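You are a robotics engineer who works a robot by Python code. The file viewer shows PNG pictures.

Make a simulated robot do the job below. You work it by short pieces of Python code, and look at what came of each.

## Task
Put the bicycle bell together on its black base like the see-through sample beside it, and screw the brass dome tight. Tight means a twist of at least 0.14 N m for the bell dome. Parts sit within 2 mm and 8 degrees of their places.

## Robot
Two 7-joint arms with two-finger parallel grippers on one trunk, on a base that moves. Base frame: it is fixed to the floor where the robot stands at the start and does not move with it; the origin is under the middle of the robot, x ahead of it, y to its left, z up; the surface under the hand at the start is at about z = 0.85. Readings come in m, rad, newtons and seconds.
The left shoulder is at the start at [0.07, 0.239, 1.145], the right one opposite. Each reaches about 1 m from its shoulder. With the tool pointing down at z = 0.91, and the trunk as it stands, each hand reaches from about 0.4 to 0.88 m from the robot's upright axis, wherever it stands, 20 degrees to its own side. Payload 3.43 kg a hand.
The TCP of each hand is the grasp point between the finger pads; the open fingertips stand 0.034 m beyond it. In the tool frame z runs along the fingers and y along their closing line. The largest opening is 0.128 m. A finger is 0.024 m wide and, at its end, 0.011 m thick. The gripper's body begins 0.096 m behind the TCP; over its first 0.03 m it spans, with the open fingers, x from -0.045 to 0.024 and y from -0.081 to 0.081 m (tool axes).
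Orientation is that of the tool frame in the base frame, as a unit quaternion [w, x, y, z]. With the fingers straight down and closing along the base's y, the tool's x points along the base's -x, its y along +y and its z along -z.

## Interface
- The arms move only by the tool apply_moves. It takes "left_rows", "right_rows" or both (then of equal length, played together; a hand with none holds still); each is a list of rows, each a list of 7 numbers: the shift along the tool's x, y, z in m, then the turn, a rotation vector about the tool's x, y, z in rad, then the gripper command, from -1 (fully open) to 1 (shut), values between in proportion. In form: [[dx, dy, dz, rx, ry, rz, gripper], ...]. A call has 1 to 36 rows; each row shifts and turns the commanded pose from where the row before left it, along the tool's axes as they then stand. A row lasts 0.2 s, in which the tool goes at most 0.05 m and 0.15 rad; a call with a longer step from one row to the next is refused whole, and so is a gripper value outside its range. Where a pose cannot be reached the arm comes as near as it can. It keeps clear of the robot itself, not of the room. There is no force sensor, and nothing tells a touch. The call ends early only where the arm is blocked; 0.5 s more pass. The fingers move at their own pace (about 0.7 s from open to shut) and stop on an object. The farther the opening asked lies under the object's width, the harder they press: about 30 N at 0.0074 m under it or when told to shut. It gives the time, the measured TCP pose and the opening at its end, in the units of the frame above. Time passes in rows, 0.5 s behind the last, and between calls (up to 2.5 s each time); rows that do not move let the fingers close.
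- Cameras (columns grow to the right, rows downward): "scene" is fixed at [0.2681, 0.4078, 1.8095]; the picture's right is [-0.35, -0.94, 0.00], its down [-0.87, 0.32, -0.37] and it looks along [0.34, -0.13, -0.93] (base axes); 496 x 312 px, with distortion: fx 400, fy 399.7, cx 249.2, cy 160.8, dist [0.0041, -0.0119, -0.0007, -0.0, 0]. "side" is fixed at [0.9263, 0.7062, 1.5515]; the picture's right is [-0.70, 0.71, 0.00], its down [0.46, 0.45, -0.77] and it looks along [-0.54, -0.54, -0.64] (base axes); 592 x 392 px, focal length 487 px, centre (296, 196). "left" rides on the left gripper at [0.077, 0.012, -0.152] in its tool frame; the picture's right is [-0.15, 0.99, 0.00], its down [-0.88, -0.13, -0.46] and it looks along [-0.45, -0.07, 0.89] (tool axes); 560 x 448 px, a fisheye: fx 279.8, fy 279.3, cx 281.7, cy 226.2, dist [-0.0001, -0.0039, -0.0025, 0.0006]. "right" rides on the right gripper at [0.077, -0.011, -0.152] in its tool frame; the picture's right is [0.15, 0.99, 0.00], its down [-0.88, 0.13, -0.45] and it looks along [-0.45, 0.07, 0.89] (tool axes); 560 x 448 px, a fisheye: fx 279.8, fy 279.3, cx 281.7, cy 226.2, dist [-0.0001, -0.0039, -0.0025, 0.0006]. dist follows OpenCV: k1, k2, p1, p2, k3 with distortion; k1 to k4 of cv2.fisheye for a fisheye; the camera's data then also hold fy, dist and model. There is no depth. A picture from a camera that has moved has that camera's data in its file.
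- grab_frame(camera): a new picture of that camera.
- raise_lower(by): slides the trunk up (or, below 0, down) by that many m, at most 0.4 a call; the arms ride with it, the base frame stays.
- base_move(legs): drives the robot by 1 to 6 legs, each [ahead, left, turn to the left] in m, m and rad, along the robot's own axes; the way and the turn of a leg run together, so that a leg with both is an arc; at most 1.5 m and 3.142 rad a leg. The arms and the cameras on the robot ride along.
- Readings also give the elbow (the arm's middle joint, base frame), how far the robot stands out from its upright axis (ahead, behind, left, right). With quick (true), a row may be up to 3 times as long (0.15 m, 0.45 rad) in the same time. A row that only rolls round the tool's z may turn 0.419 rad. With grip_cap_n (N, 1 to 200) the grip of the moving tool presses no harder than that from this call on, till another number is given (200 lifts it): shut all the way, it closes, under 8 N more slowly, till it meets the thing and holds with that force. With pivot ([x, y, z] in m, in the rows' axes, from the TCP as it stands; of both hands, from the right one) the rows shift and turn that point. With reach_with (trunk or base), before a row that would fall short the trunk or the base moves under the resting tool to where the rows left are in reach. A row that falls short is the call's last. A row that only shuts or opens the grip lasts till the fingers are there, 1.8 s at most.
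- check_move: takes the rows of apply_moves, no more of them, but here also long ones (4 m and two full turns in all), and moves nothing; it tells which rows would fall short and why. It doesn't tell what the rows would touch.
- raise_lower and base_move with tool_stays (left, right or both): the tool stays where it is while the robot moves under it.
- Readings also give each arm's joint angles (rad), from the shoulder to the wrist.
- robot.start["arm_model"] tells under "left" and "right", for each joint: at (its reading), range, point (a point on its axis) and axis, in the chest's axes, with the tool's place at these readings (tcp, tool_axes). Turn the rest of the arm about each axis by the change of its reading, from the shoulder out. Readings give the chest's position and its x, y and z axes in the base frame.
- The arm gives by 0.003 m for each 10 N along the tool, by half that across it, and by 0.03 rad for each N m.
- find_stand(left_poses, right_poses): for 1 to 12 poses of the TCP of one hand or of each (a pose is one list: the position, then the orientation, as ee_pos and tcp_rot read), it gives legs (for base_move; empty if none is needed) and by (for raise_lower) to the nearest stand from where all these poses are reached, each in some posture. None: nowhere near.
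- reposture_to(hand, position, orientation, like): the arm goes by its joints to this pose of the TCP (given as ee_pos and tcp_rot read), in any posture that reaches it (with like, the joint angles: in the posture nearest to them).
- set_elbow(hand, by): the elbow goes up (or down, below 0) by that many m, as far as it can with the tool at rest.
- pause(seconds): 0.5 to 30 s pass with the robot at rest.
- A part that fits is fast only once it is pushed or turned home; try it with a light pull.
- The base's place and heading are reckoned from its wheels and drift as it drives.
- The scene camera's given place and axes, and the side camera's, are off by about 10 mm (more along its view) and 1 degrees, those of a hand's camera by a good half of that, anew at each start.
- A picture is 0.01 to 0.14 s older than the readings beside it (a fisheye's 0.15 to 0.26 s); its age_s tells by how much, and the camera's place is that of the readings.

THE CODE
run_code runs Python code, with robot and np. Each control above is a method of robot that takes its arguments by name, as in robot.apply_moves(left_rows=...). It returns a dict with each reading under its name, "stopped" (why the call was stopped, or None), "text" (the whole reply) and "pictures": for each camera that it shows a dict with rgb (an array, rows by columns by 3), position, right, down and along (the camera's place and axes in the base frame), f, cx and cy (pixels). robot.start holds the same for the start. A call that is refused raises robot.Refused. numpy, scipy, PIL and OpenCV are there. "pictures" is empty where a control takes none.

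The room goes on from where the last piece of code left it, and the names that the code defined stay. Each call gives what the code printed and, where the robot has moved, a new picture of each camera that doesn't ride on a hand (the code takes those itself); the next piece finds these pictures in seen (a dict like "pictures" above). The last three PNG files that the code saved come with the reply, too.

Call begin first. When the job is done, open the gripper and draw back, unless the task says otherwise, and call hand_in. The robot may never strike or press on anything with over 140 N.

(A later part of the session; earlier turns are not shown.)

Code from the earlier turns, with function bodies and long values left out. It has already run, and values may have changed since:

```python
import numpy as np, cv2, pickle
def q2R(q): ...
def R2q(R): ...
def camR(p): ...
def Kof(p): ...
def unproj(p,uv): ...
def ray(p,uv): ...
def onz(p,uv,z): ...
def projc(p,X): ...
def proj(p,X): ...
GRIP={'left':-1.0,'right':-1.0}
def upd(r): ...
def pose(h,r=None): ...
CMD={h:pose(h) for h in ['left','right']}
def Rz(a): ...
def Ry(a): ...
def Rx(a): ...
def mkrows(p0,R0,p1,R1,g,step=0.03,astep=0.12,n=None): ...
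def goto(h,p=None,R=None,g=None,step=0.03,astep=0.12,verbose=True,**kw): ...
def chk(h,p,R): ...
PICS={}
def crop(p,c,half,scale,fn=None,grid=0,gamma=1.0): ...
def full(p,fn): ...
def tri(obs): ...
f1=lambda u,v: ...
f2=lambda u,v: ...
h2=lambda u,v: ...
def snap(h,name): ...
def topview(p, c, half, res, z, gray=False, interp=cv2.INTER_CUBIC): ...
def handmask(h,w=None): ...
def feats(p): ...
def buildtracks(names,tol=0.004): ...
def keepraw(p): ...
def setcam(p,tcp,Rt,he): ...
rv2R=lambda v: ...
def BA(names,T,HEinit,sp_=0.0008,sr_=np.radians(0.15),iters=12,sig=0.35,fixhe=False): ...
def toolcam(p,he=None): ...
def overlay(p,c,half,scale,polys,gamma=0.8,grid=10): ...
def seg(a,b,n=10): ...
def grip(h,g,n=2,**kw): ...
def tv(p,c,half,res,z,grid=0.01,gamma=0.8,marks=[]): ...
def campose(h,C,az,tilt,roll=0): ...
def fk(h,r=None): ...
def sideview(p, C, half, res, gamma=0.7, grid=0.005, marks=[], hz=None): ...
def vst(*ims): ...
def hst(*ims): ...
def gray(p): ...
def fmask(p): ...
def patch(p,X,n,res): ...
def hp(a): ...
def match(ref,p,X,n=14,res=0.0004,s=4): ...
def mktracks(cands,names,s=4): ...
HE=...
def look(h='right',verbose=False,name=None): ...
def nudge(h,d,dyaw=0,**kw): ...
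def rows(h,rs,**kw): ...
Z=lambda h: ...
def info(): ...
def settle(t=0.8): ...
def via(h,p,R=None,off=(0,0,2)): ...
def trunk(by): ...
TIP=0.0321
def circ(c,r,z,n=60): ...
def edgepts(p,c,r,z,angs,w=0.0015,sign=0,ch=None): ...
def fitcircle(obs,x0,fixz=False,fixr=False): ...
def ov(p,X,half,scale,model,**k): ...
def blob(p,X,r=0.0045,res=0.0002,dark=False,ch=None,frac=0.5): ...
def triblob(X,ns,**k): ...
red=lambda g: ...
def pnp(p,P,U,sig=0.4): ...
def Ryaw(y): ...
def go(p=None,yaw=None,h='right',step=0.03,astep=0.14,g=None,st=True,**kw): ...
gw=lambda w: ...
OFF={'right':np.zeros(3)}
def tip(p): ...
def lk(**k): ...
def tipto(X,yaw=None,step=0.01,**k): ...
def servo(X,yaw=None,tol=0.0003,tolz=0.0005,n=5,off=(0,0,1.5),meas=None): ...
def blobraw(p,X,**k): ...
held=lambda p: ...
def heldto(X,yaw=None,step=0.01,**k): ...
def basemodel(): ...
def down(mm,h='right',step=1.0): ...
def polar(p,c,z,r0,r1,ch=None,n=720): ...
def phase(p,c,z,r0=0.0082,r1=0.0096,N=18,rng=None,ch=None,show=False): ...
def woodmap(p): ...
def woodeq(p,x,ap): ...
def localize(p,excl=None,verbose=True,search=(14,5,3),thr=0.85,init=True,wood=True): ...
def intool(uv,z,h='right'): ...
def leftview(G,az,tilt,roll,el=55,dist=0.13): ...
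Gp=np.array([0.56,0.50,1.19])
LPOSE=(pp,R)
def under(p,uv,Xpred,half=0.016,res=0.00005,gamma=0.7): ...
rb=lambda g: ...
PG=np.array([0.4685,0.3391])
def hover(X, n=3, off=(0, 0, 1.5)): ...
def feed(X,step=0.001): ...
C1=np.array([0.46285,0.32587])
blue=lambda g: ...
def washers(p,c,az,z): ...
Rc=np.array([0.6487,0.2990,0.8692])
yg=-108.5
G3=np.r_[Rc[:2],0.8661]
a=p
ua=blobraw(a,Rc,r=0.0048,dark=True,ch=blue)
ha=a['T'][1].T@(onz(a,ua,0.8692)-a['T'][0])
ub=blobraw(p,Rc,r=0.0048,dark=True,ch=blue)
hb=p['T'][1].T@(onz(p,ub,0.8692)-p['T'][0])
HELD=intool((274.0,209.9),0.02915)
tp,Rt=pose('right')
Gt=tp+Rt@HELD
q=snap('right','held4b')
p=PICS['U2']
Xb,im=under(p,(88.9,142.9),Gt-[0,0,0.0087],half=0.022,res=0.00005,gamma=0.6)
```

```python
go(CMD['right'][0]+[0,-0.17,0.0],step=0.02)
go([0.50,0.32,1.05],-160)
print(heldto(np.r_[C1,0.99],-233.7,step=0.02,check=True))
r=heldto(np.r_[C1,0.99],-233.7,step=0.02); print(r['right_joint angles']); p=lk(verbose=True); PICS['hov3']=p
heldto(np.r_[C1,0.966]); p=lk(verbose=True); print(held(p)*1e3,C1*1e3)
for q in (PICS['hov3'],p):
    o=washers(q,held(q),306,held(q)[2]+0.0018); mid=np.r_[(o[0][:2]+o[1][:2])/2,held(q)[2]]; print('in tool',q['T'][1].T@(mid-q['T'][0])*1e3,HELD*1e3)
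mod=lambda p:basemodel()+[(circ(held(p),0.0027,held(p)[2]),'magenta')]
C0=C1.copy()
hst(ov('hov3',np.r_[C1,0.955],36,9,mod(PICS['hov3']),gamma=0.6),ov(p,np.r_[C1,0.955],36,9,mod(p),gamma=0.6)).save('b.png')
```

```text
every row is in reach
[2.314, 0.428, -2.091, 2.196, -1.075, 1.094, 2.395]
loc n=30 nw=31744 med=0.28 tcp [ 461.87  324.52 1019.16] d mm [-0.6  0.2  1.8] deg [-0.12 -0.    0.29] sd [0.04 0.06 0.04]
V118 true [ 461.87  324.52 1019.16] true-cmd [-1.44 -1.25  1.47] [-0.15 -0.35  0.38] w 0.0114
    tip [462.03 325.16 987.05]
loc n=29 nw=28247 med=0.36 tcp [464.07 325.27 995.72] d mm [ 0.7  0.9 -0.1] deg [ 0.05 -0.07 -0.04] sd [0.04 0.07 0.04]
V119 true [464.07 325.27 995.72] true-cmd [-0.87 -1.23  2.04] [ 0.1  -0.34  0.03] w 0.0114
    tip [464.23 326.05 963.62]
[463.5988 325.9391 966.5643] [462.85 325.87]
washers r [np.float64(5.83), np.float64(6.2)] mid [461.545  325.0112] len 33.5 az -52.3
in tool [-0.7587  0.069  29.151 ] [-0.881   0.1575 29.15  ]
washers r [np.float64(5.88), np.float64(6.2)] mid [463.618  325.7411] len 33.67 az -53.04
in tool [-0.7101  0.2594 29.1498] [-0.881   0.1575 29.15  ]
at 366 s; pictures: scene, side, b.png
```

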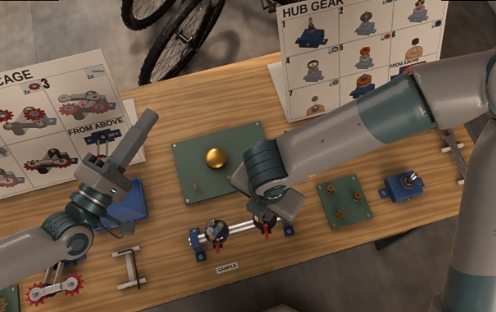

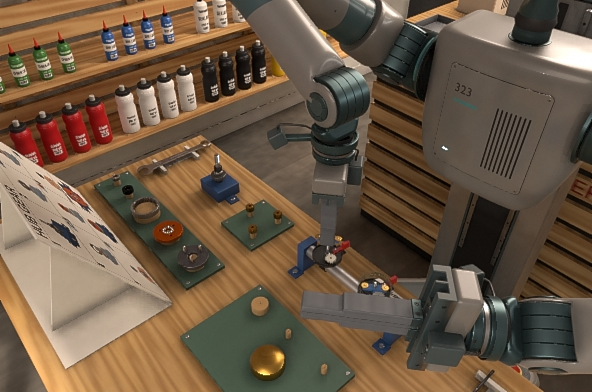

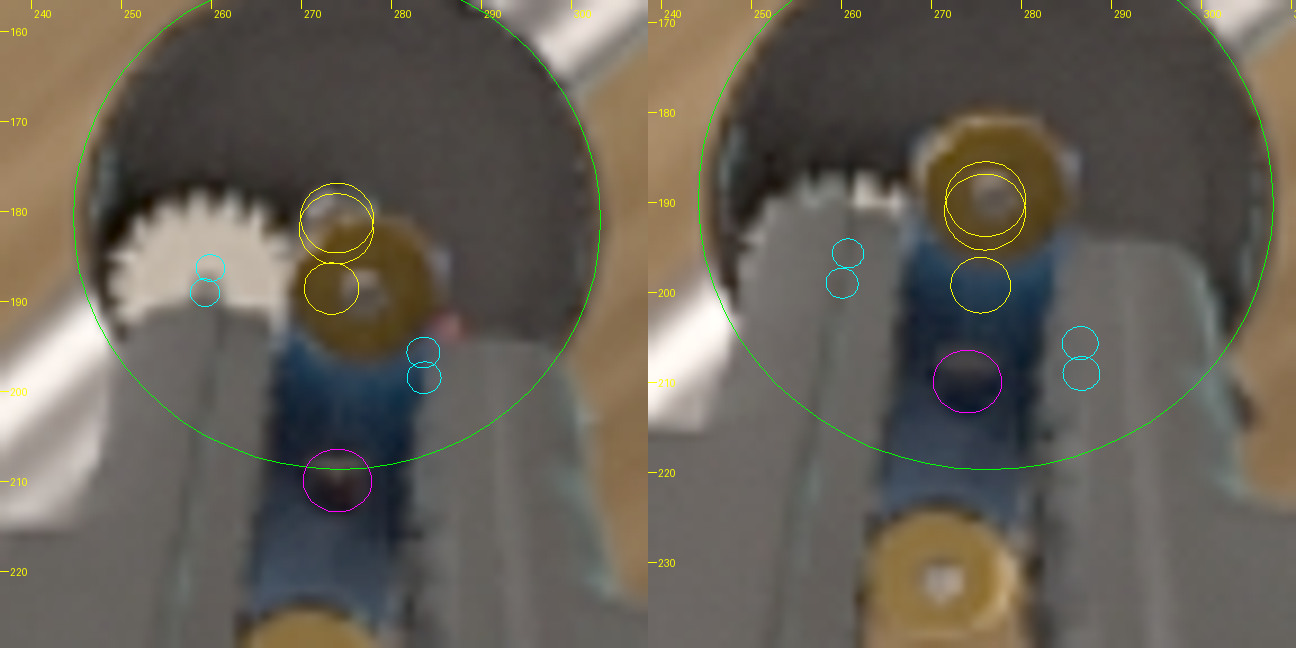

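```python
HELD=np.array([-0.0008,0.00016,0.02915]); go(None,-234.0)
p=hover(np.r_[C1,0.9570],4)
ims=[]
def riv(p): 
    return crop(p,(274,208),(20,36),8,grid=10,gamma=0.6)
for z in [0.9545,0.9525,0.9500]:
    p=feed(np.r_[C1,z]); ims.append(riv(p)); e=held(p)-np.r_[C1,z]
    if e[2]>0.0012: break
    OFF['right'][:2]+=0.4*e[:2]
hst(*ims).save('a.png')
```

```text
V120 true [463.38 325.26 984.72] true-cmd [-0.94 -1.29  0.61] [ 0.1  -0.36  0.33] w 0.0114
    held err [ 0.11 -0.01 -1.43]
V121 true [463.5  325.54 986.8 ] true-cmd [-0.71 -1.01  1.25] [ 0.1  -0.35  0.33] w 0.0114
    held err [0.23 0.27 0.65]
V122 true [463.83 325.24 986.12] true-cmd [-0.26 -1.18  0.9 ] [ 0.1  -0.36  0.33] w 0.0114
    held err [ 0.56 -0.03 -0.03]
V123 true [463.16 325.22 986.16] true-cmd [-0.75 -1.21  0.93] [ 0.1  -0.36  0.33] w 0.0114
    held err [-0.11 -0.05  0.01]
OFF [-0.6657 -1.1723  0.9236]
V124 true [462.78 325.25 983.76] true-cmd [-1.15 -1.19  1.03] [ 0.1  -0.36  0.33] w 0.0114
    held err [-0.49 -0.02  0.11] z 954.61
V125 true [463.08 324.89 981.15] true-cmd [-1.06 -1.56  0.42] [ 0.08 -0.35  0.33] w 0.0114
    held err [-0.2  -0.39 -0.51] z 951.99
V126 true [463.46 324.82 979.6 ] true-cmd [-0.75 -1.79  1.37] [-0.03 -0.2   0.33] w 0.0114
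    held err [ 0.11 -0.52  0.45] z 950.45
at 379 s; pictures: scene, side, a.png
```

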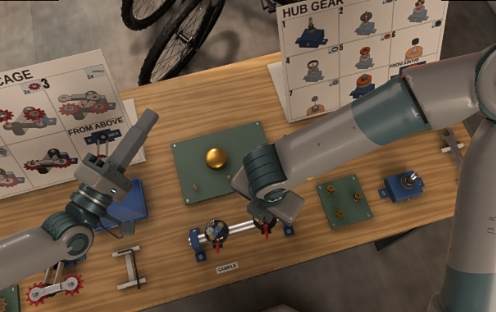

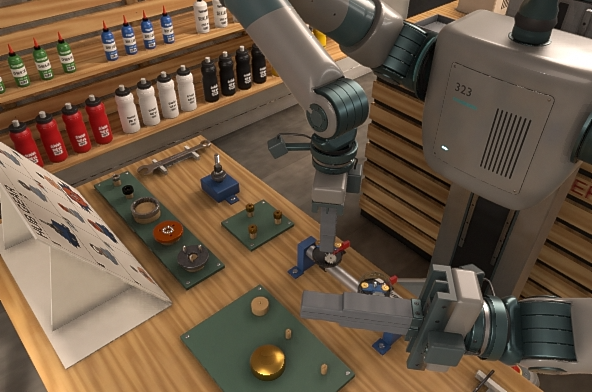

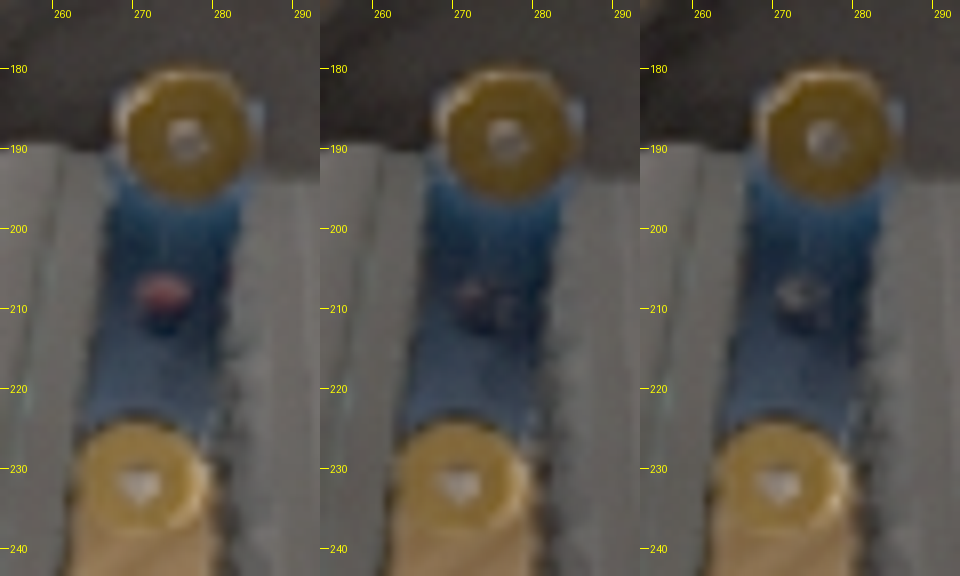

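```python
ims=[]
for z in [0.9485,0.9460,0.9430,0.9400]:
    p=feed(np.r_[C1,z]); ims.append(riv(p)); e=held(p)-np.r_[C1,z]
    if e[2]>0.0012: break
    OFF['right'][:2]+=0.3*e[:2]
hst(*ims).save('a.png')
```

```text
V127 true [463.18 325.04 977.86] true-cmd [-0.99 -1.77  1.13] [-0.06 -0.28  0.32] w 0.0114
    held err [-0.13 -0.31  0.21] z 948.71
V128 true [462.97 325.13 976.22] true-cmd [-1.23 -1.77  1.99] [-0.08 -0.33  0.33] w 0.0114
    held err [-0.31 -0.23  1.07] z 947.07
V129 true [463.01 324.95 972.21] true-cmd [-1.29 -2.02  0.98] [-0.15 -0.36  0.38] w 0.0114
    held err [-0.26 -0.44  0.06] z 943.06
V130 true [463.14 324.76 969.18] true-cmd [-1.24 -2.35  0.95] [-0.07 -0.32  0.36] w 0.0114
    held err [-0.15 -0.59  0.02] z 940.02
at 386 s; pictures: scene, side, a.png
```

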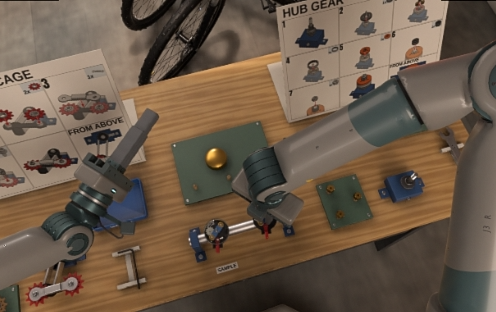

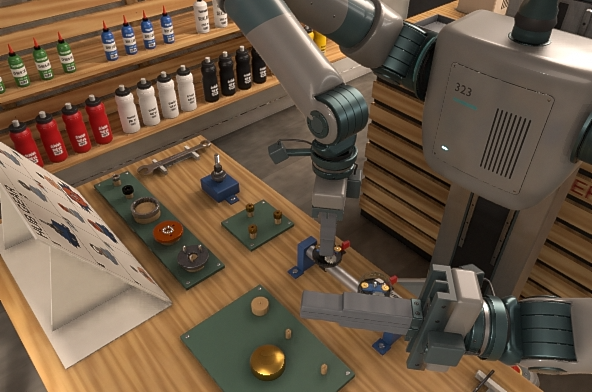

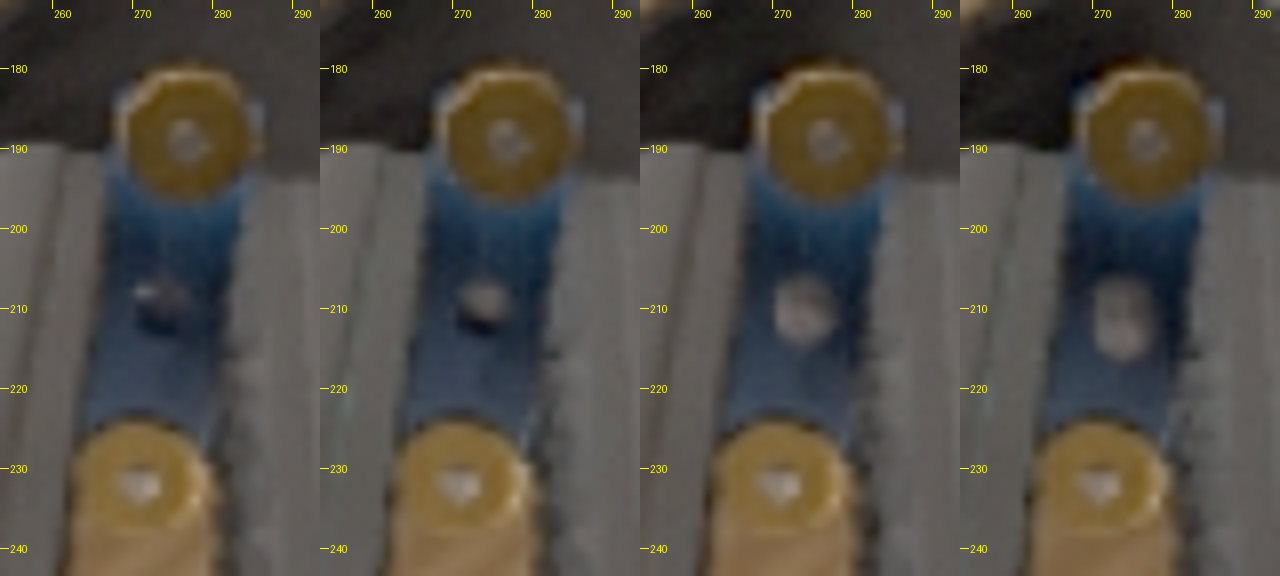

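```python
OFF['right'][:2]=np.array([-0.8,-1.3])*1e-3; C2=C1+[-0.00015,-0.0003]
ims=[]
for z in [0.9375,0.9355,0.9341]:
    p=feed(np.r_[C2,z]); ims.append(riv(p)); e=held(p)-np.r_[C2,z]
    if e[2]>0.0012: break
hst(*ims).save('a.png')
```

```text
V131 true [463.12 324.78 966.45] true-cmd [-0.8  -1.49  0.72] [-0.06 -0.29  0.31] w 0.0114
    held err [-0.04 -0.27 -0.2 ] z 937.3
V132 true [462.96 324.7  964.73] true-cmd [-0.96 -1.57  1.  ] [ 0.08 -0.37  0.33] w 0.0114
    held err [-0.15 -0.27  0.08] z 935.58
V133 true [463.23 324.63 964.12] true-cmd [-0.69 -1.64  1.79] [ 0.12 -0.3   0.35] w 0.0114
    held err [ 0.07 -0.33  0.86] z 934.96
at 390 s; pictures: scene, side, a.png
```

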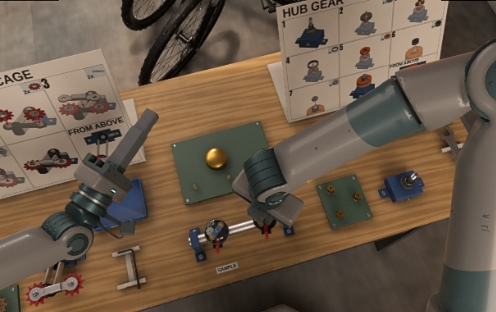

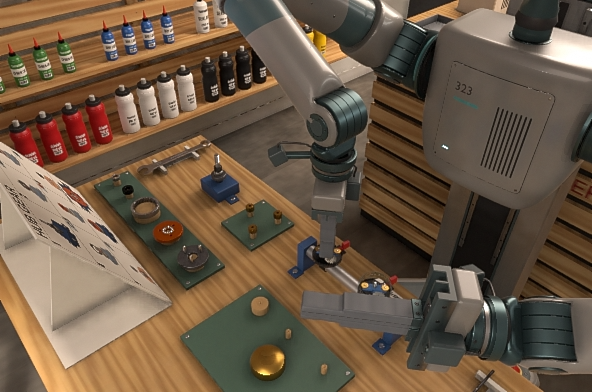

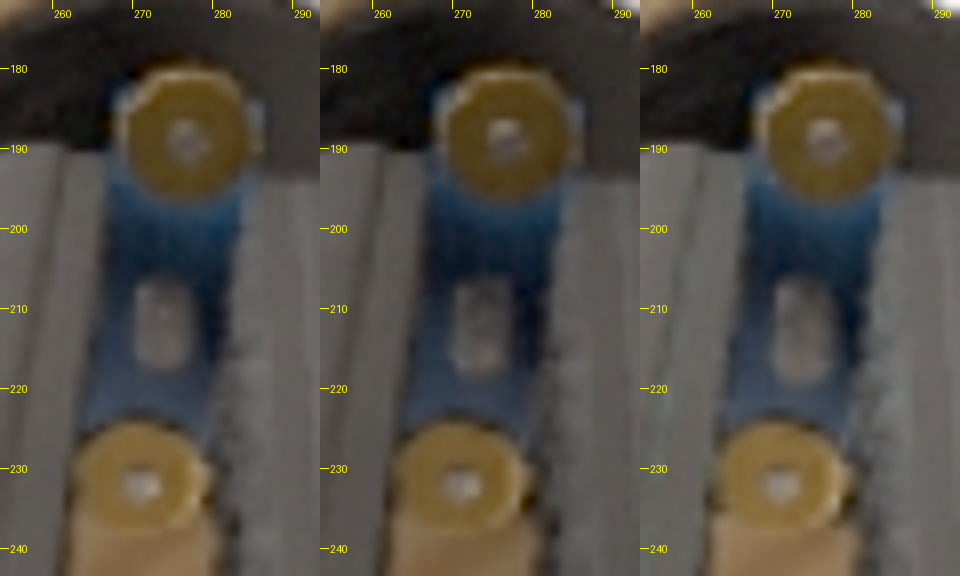

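```python
ims=[]
for z in [0.9332,0.9324]:
    p=feed(np.r_[C2,z]); ims.append(riv(p)); e=held(p)-np.r_[C2,z]
    if e[2]>0.0013: break
hst(*ims).save('a.png')
```

```text
V134 true [463.3  324.66 964.15] true-cmd [-0.62 -1.61  2.72] [ 0.01 -0.21  0.35] w 0.0114
    held err [ 0.1  -0.35  1.8 ] z 935.0
at 392 s; pictures: scene, side, a.png
```

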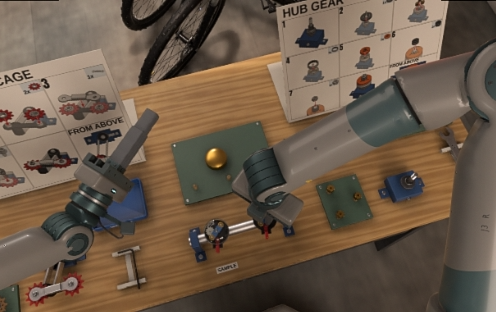

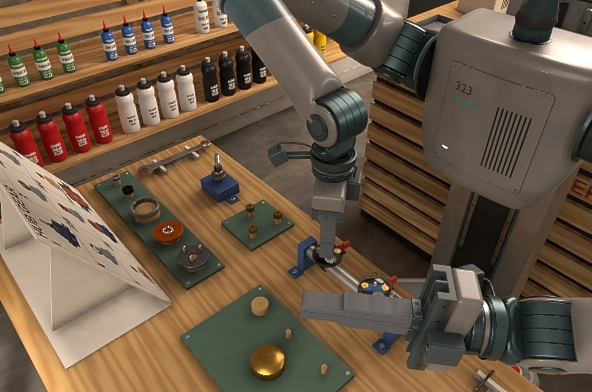

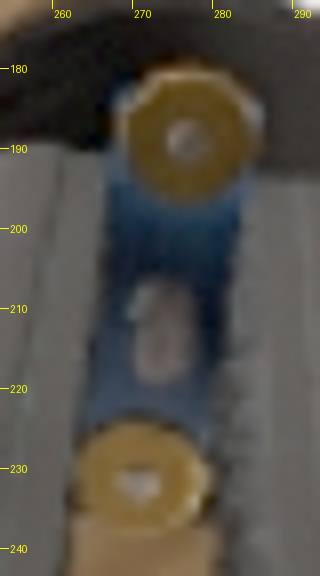

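```python
go(CMD['right'][0]+[-0.0002,-0.0003,0.0018],step=0.001)
GRIP['right']=gw(0.019); rows('right',[Z('right')]*2); settle(); p=lk()
go(CMD['right'][0]+[0,0,0.025],step=0.003); go(CMD['right'][0]+[0,0,0.03],step=0.02)
go([0.535,0.33,1.01],0,g=gw(0.05)); go([0.535,0.33,0.90],step=0.02); p=lk(name='rot_top',verbose=True)
print(phase(p,PG,0.9298,rng=[(-70,140)])); washers(p,C1,126,0.9368)
go([0.535,0.38,0.90],step=0.02); p2=lk(name='rot_mid',verbose=True)
go([0.535,0.44,0.90],step=0.02); p3=lk(name='smp_top',verbose=True)
hst(tv(p,(0.452,0.3259),(0.04,0.032),0.00009,0.935,grid=0.005,gamma=0.6),tv(p3,(0.4589,0.4355),(0.04,0.032),0.00009,0.935,grid=0.005,gamma=0.6)).save('a.png')
```

```text
V135 true [462.93 324.69 963.48] true-cmd [-0.79 -1.28  0.26] [ 0.04 -0.33 -0.17] w 0.0192
    tip [463.08 325.43 931.38]
loc n=58 nw=19495 med=0.18 tcp [534.62 327.89 900.93] d mm [-0.6 -0.3  0.5] deg [ 0.01 -0.03 -0.05] sd [0.02 0.03 0.02]
rot_top true [534.62 327.89 900.93] true-cmd [-0.38 -2.11  0.93] [-0.17  0.08 -0.08] w 0.0503
    tip [535.17 327.4  868.83]
(np.float64(19.45), np.float64(31.7))
washers r [np.float64(5.92), np.float64(5.91)] mid [462.8868 325.9989] len 32.81 az 126.34
loc n=66 nw=21198 med=0.20 tcp [535.61 378.82 900.51] d mm [-0.7 -0.8  0.2] deg [ 0.05 -0.04  0.09] sd [0.02 0.03 0.02]
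rot_mid true [535.61 378.82 900.51] true-cmd [ 0.61 -1.18  0.51] [-0.16  0.08 -0.07] w 0.0503
    tip [536.16 378.32 868.41]
loc n=71 nw=20715 med=0.17 tcp [534.9  438.58 899.2 ] d mm [0.7 0.  1.4] deg [ 0.02 -0.05  0.02] sd [0.02 0.03 0.02]
smp_top true [534.9  438.58 899.2 ] true-cmd [-0.1  -1.42 -0.8 ] [-0.17  0.12 -0.07] w 0.0503
    tip [535.43 438.09 867.1 ]
at 413 s; pictures: scene, side, a.png
```

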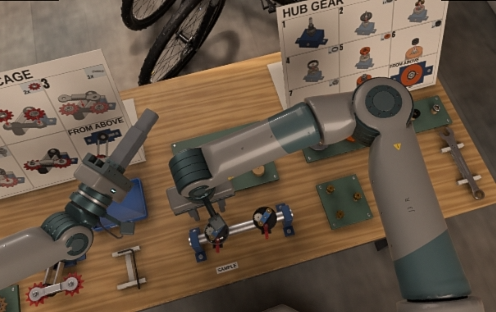

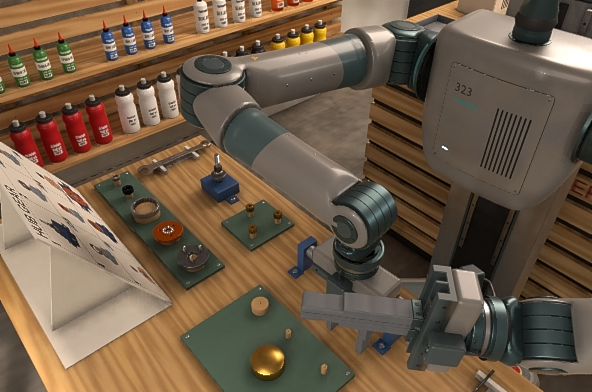

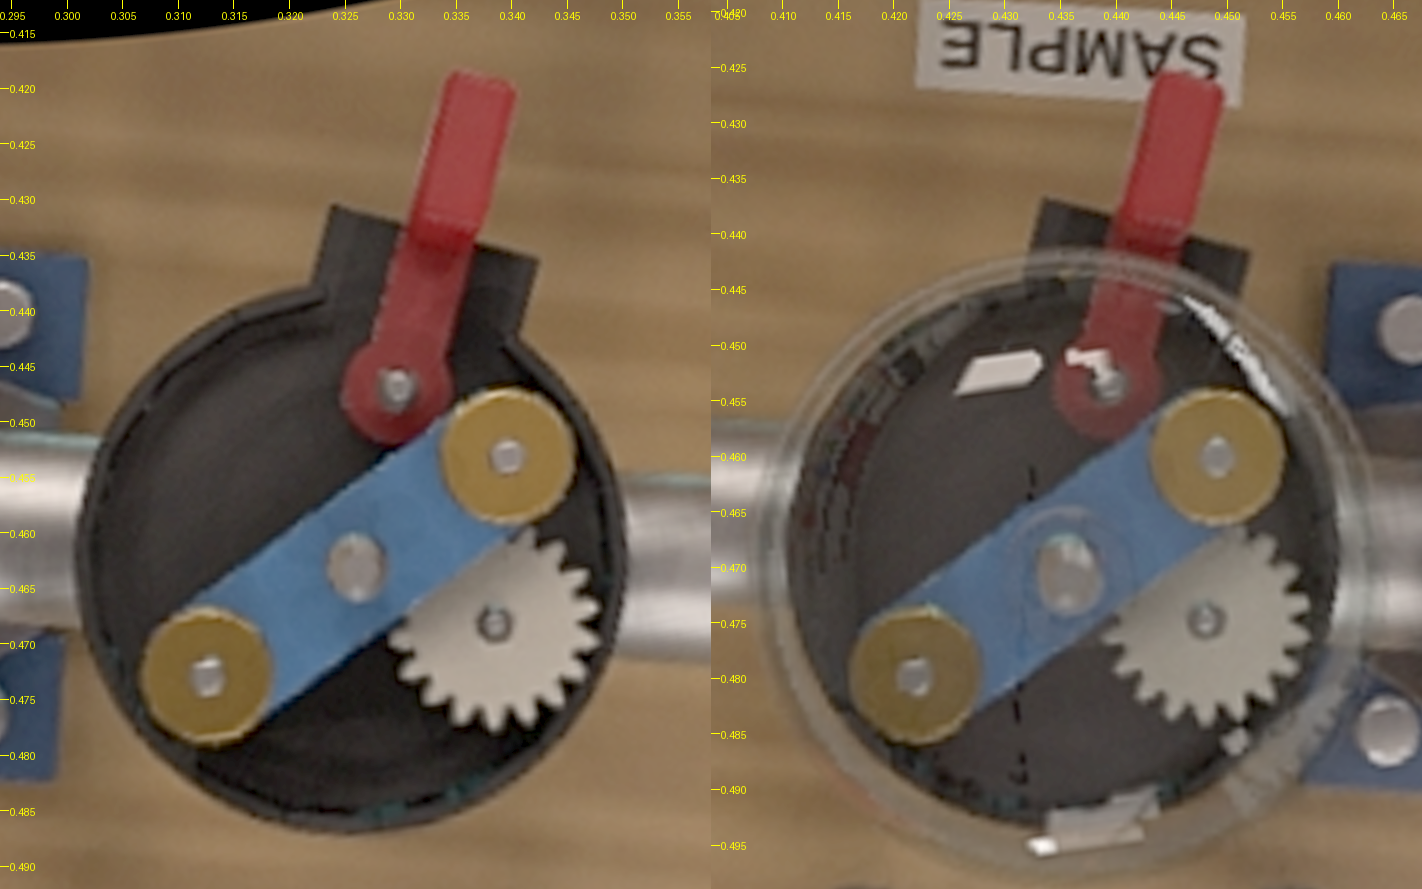

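```python
def washfit(ns,c,z):
    out=[]
    for s in(1,-1):
        x=np.r_[np.array(c[:2])+s*0.0165*np.array([np.cos(np.radians(126)),np.sin(np.radians(126))]),0.006,z]
        for it in range(3):
            ob=[(PICS[n],edgepts(PICS[n],x[:2],x[2],x[3],np.radians(np.arange(0,360,8)),w=0.0018,sign=-1,ch=lambda g:g[...,0]-g[...,2])) for n in ns]; x,mm=fitcircle(ob,x)
        out.append((x*1e3).round(2))
    return out
print('work',washfit(['rot_top','rot_mid','smp_top'],C1,0.9368)); print('sample',washfit(['rot_top','rot_mid','smp_top'],[0.4697,0.4354],0.9368))
go([0.535,0.33,0.90],step=0.02)
vst(sideview('R16',[0.662,0.379,0.872],(0.04,0.026),0.00007,gamma=0.6,grid=0.002)).save('a.png')
hst(tv('V51',(0.662,0.379),0.036,0.0001,0.872,grid=0.005),tv('V77',(0.662,0.379),0.036,0.0001,0.872,grid=0.005)).save('b.png')
```

```text
work [array([453.16, 339.37,   5.99, 935.82]), array([472.74, 312.73,   6.01, 935.6 ])]
sample [array([460.  , 448.92,   6.01, 935.62]), array([479.45, 422.11,   6.04, 935.66])]
at 416 s; pictures: scene, side, a.png, b.png
```

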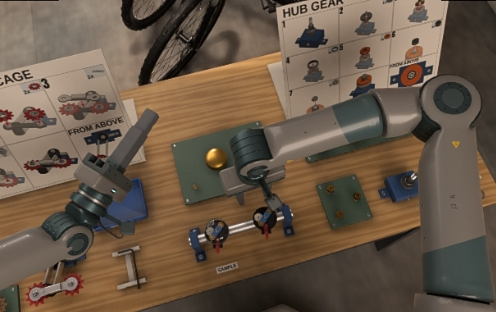

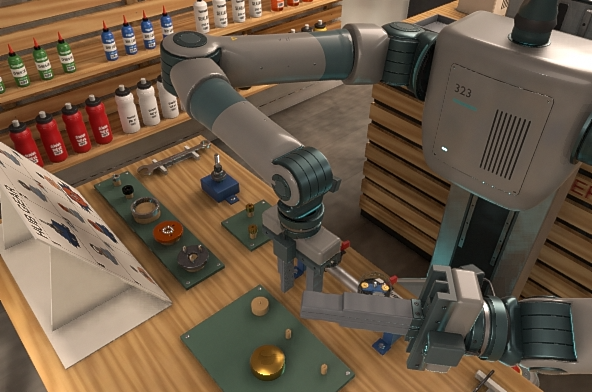

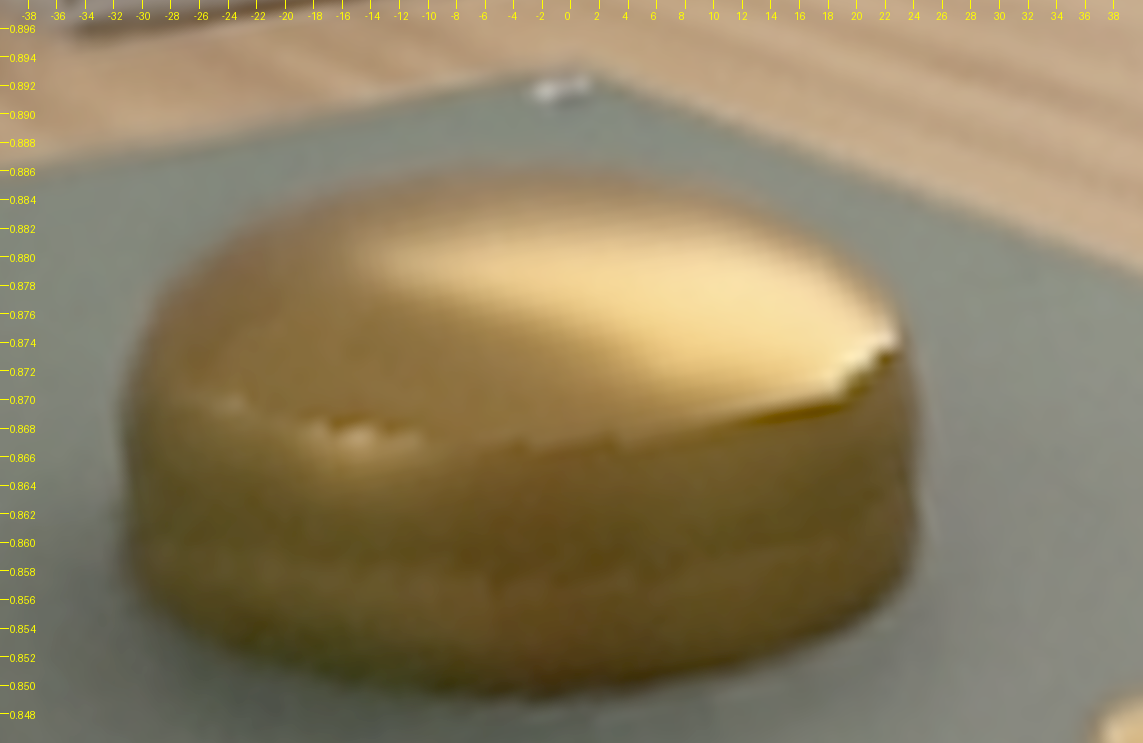

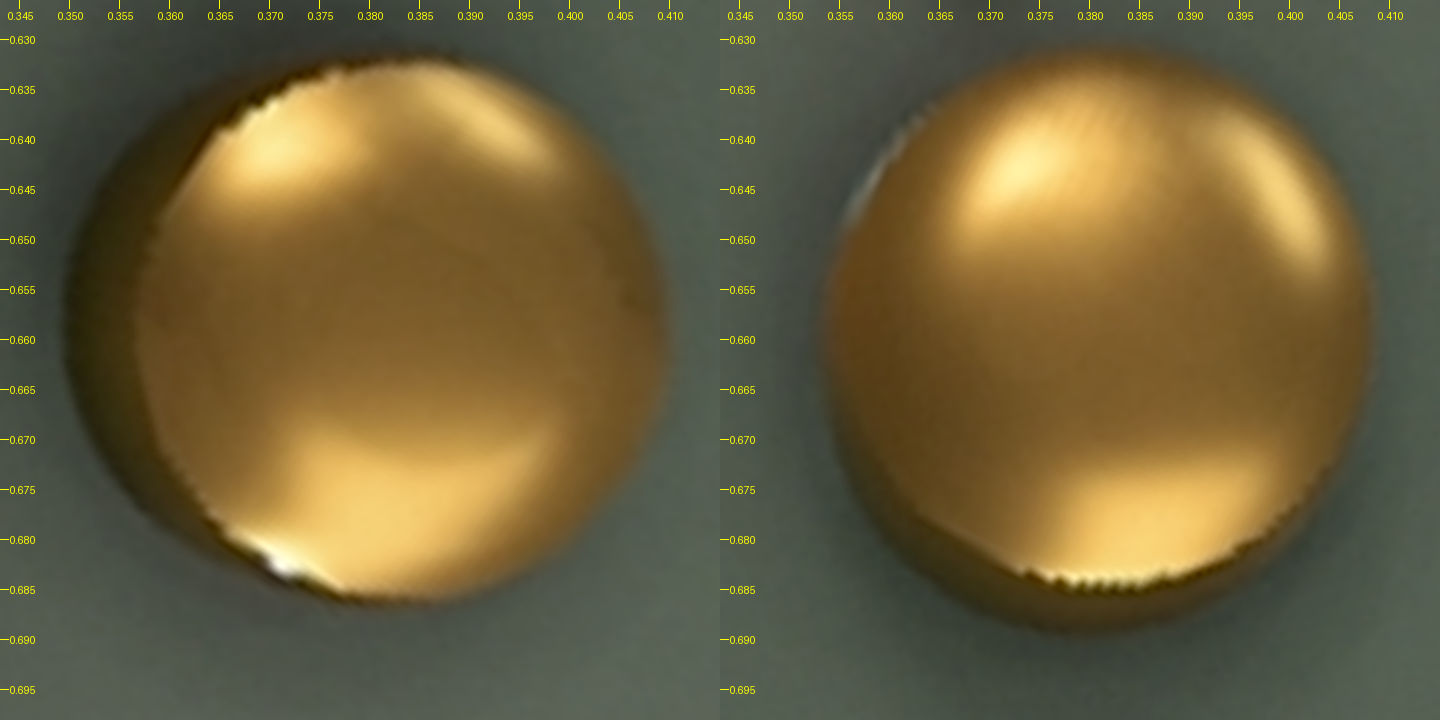

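```python
p15=PICS['R15']; keepraw(p15); setcam(p15,*p15['raw'],HE['right'])
hst(sideview('R16',np.r_[C1,0.940],(0.007,0.009),0.00002,gamma=0.9,grid=0.001),sideview('R15',np.r_[C1,0.938],(0.007,0.009),0.00002,gamma=0.9,grid=0.001)).save('a.png')
```

```text
at 416 s; pictures: a.png
```

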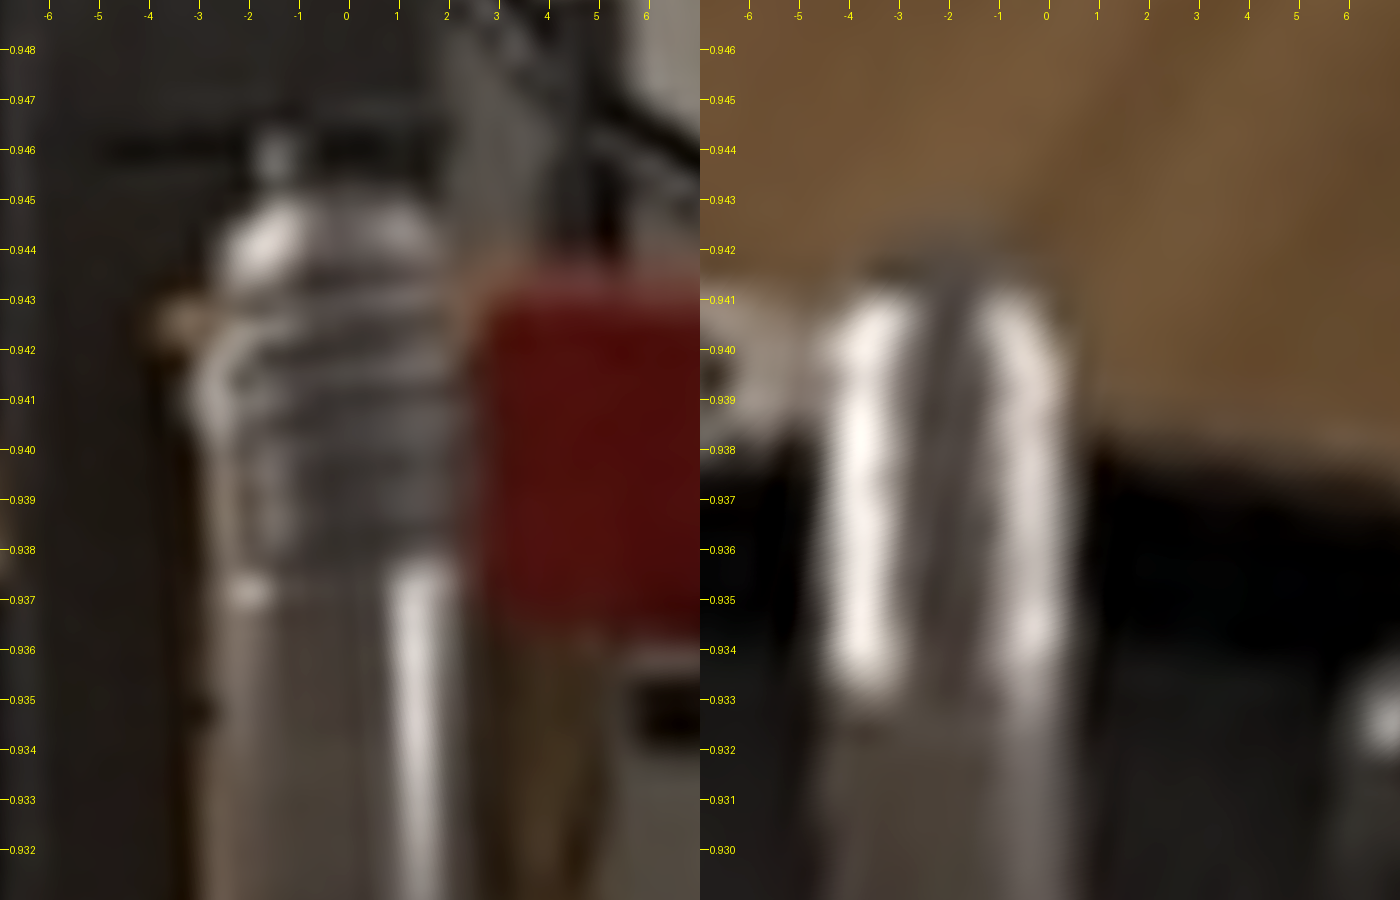

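```python
go([0.535,0.33,0.99],step=0.02); go([0.63,0.35,0.98],-160,g=gw(0.072)); go([0.659,0.381,0.935],step=0.02); p=lk(verbose=True,name='dome_hov')
x=np.array([0.659,0.381,0.0273,0.8605]); rg=lambda g:2*(g[...,0]-g[...,2])
for it in range(3):
    ob=[]
    for n in ['V51','V54','V77','V85','R6','R1','R2','R13','V113','V116','dome_hov','G0','R9','R7']:
        q=PICS[n]; d=q['position'][:2]-x[:2]
        angs=[a for a in np.radians(np.arange(0,360,4)) if d@[np.cos(a),np.sin(a)]>0.035]
        ob.append((q,edgepts(q,x[:2],x[2],x[3],angs,w=0.002,sign=-1,ch=rg)))
    x,m=fitcircle(ob,x,fixz=True); x[3]=0.8605; print(x*1e3,m,[len(o[1]) for o in ob])
DC0=x.copy()
def domemodel(c,zb): return [(circ(c,0.0273,zb),'lime'),(circ(c,0.0273,zb+0.010),'cyan'),(circ(c,0.0255,zb+0.0152),'magenta')]
hst(ov('dome_hov',np.r_[x[:2],0.868],50,7,domemodel(x,0.8605),gamma=0.6),ov('R16',np.r_[x[:2],0.868],50,7,domemodel(x,0.8605),gamma=0.6)).save('a.png')
```

```text
loc n=14 nw=26157 med=0.33 tcp [659.19 380.72 936.03] d mm [-1.2 -0.8  0.7] deg [ 0.13  0.02 -0.11] sd [0.03 0.06 0.02]
dome_hov true [659.19 380.72 936.03] true-cmd [ 0.19 -0.28  1.03] [ 0.4  -0.19  0.03] w 0.0722
    tip [658.6  381.11 903.93]
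[659.4728 380.9472  27.2355 860.5   ] 0.39969438782312683 [35, 36, 32, 33, 35, 40, 34, 41, 0, 0, 31, 31, 35, 38]
[659.4061 381.0533  27.3013 860.5   ] 0.39727200124268014 [35, 36, 32, 33, 34, 40, 34, 41, 0, 0, 31, 31, 35, 39]
[659.4064 381.0127  27.294  860.5   ] 0.39182393847677666 [35, 36, 32, 33, 34, 40, 34, 41, 0, 0, 31, 30, 35, 39]
at 426 s; pictures: scene, side, a.png
```

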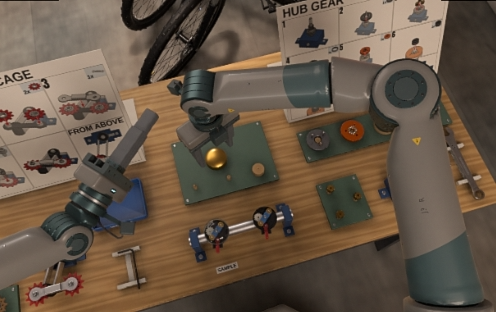

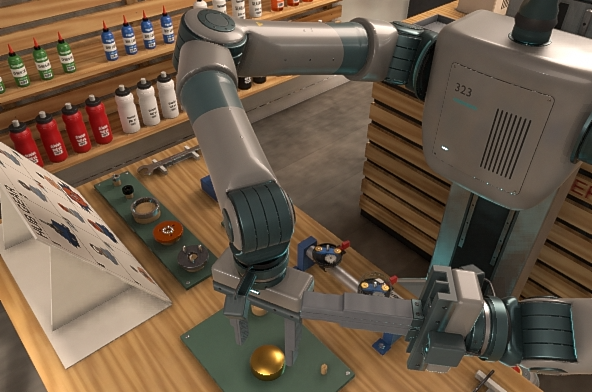

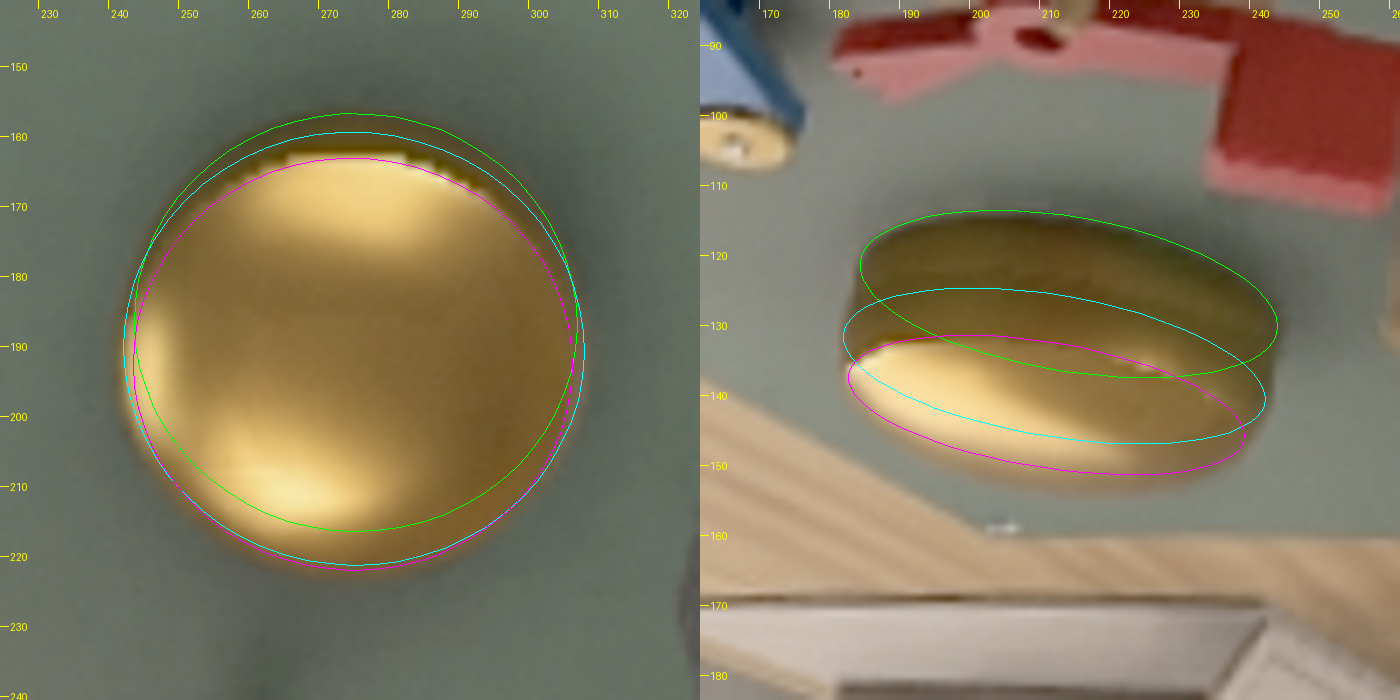

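```python
goto('left',LPOSE[0]+[-0.05,0.08,0.05],LPOSE[1],step=0.02)
Dc=DC0[:2].copy(); G4=np.r_[Dc,0.8640]
FC=np.array([-0.0006,0.0001,TIP])
p=lk(); tipto(G4+[0,0,0.008],step=0.008); p=lk()
tipto(G4,step=0.003); p=lk()
p=servo(G4,tol=0.0004,tolz=0.0005,n=4); a=p; print(a['T'][1].T@(np.r_[Dc,0.8605]-a['T'][0])*1e3)
GRIP['right']=1; r=rows('right',[Z('right')],grip_cap_n=7); settle(1.5)
p=lk(name='held5')
hst(ov(a,np.r_[Dc,0.868],56,6,domemodel(Dc,0.8605),gamma=0.6),ov(p,np.r_[Dc,0.868],56,6,domemodel(Dc,0.8605),gamma=0.6)).save('a.png')
```

```text
left at [0.613  0.581  1.1698] err mm [ 1.6 -0.1  0.5] rot err deg [ 0.25  0.27 -0.03] w 0.0
V140 true [658.8  381.   936.46] true-cmd [-0.2  -0.    1.46] [ 0.4  -0.2   0.02] w 0.0722
    tip [658.38 380.92 904.35]
V141 true [659.27 380.71 904.09] true-cmd [-0.87 -0.6   1.45] [ 0.41 -0.18  0.02] w 0.0722
    tip [658.84 380.65 871.99]
V142 true [660.88 380.84 895.39] true-cmd [ 0.08 -1.07  0.74] [ 0.42 -0.18  0.02] w 0.0722
    tip [660.45 380.78 863.29]
V143 true [659.72 380.78 897.46] true-cmd [-0.35 -1.3   2.31] [ 0.42 -0.18  0.02] w 0.0722
    tip [659.29 380.72 865.36]
V144 true [659.41 381.25 895.6 ] true-cmd [-0.74 -1.03  1.4 ] [ 0.42 -0.16  0.03] w 0.0722
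    tip [658.97 381.19 863.49]
V145 true [660.67 381.09 896.56] true-cmd [ 0.21 -1.08  2.01] [ 0.43 -0.19  0.03] w 0.0722
    tip [660.24 381.03 864.45]
V146 true [659.79 380.95 895.6 ] true-cmd [-0.08 -1.2   1.37] [ 0.42 -0.18  0.03] w 0.0722
    tip [659.36 380.89 863.5 ]
servo err mm [0.05 0.13 0.5 ]
[-0.5268  0.0161 35.1011]
held5 true [659.65 380.3  895.86] true-cmd [-0.22 -1.85  1.63] [0.2  0.04 0.04] w 0.0548
    tip [659.1  380.12 863.76]
at 443 s; pictures: scene, side, a.png
```

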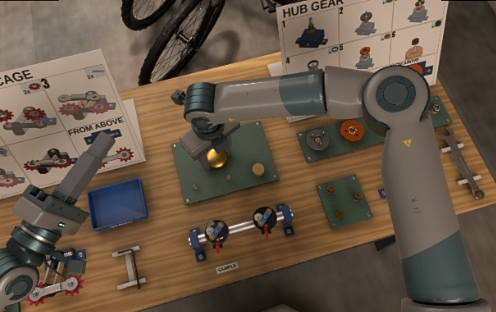

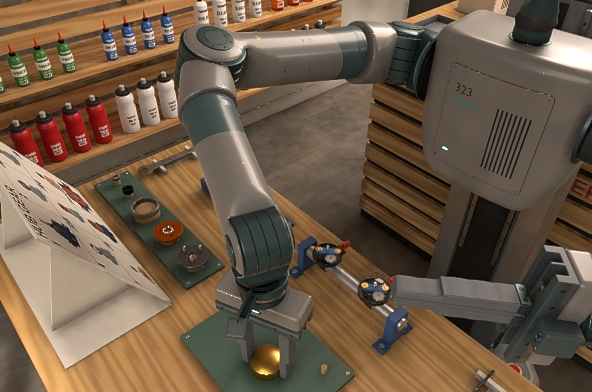

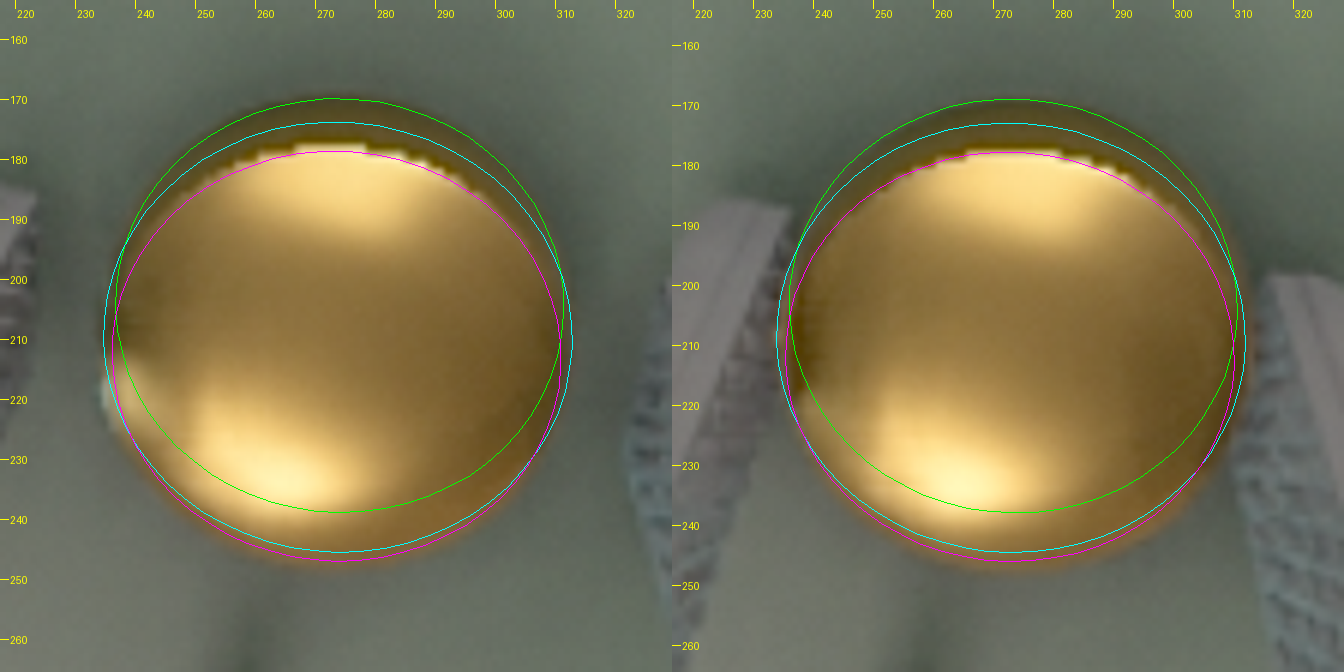

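```python
HELD=np.array([-0.0005,0.00005,0.0352])
go(CMD['right'][0]+[0,0,0.008],step=0.002); p=lk(); 
def hmodel(p): 
    Rm=p['T'][1]; c=held(p)
    return [(c+(circ((0,0),r,0)+[0,0,-dz])@Rm.T,col) for r,dz,col in[(0.0275,0,'lime'),(0.0275,0.010,'cyan'),(0.0257,0.0152,'magenta')]]
a=ov(p,held(p)+[0,0,0.007],56,6,hmodel(p),gamma=0.6)
go(CMD['right'][0]+[0,0,0.08],step=0.015)
go([0.56,0.31,1.05],-128.6); go([0.56,0.33,1.235])
goto('left',LPOSE[0],LPOSE[1],step=0.02)
go(Gp-Ryaw(-128.6)@HELD+[0,-0.04,0.01],step=0.025)
go(Gp-Ryaw(-128.6)@HELD+[-0.015,0.0,0.01],step=0.01)
p=snap('left','U3'); keepraw(p); tp,Rt=pose('right'); Gt=tp+Rt@HELD
crop(p,proj(p,Gt)[0],80,7,'b.png',grid=10,gamma=0.6); a.save('a.png')
```

```text
V148 true [659.87 380.62 904.11] true-cmd [-0.   -1.53  1.88] [0.18 0.06 0.03] w 0.0548
    tip [659.31 380.42 872.01]
left at [0.6613 0.5033 1.1184] err mm [-0.1  2.2 -0.9] rot err deg [ 0.3   0.12 -0.02] w 0.0
at 459 s; pictures: scene, side, b.png, a.png
```

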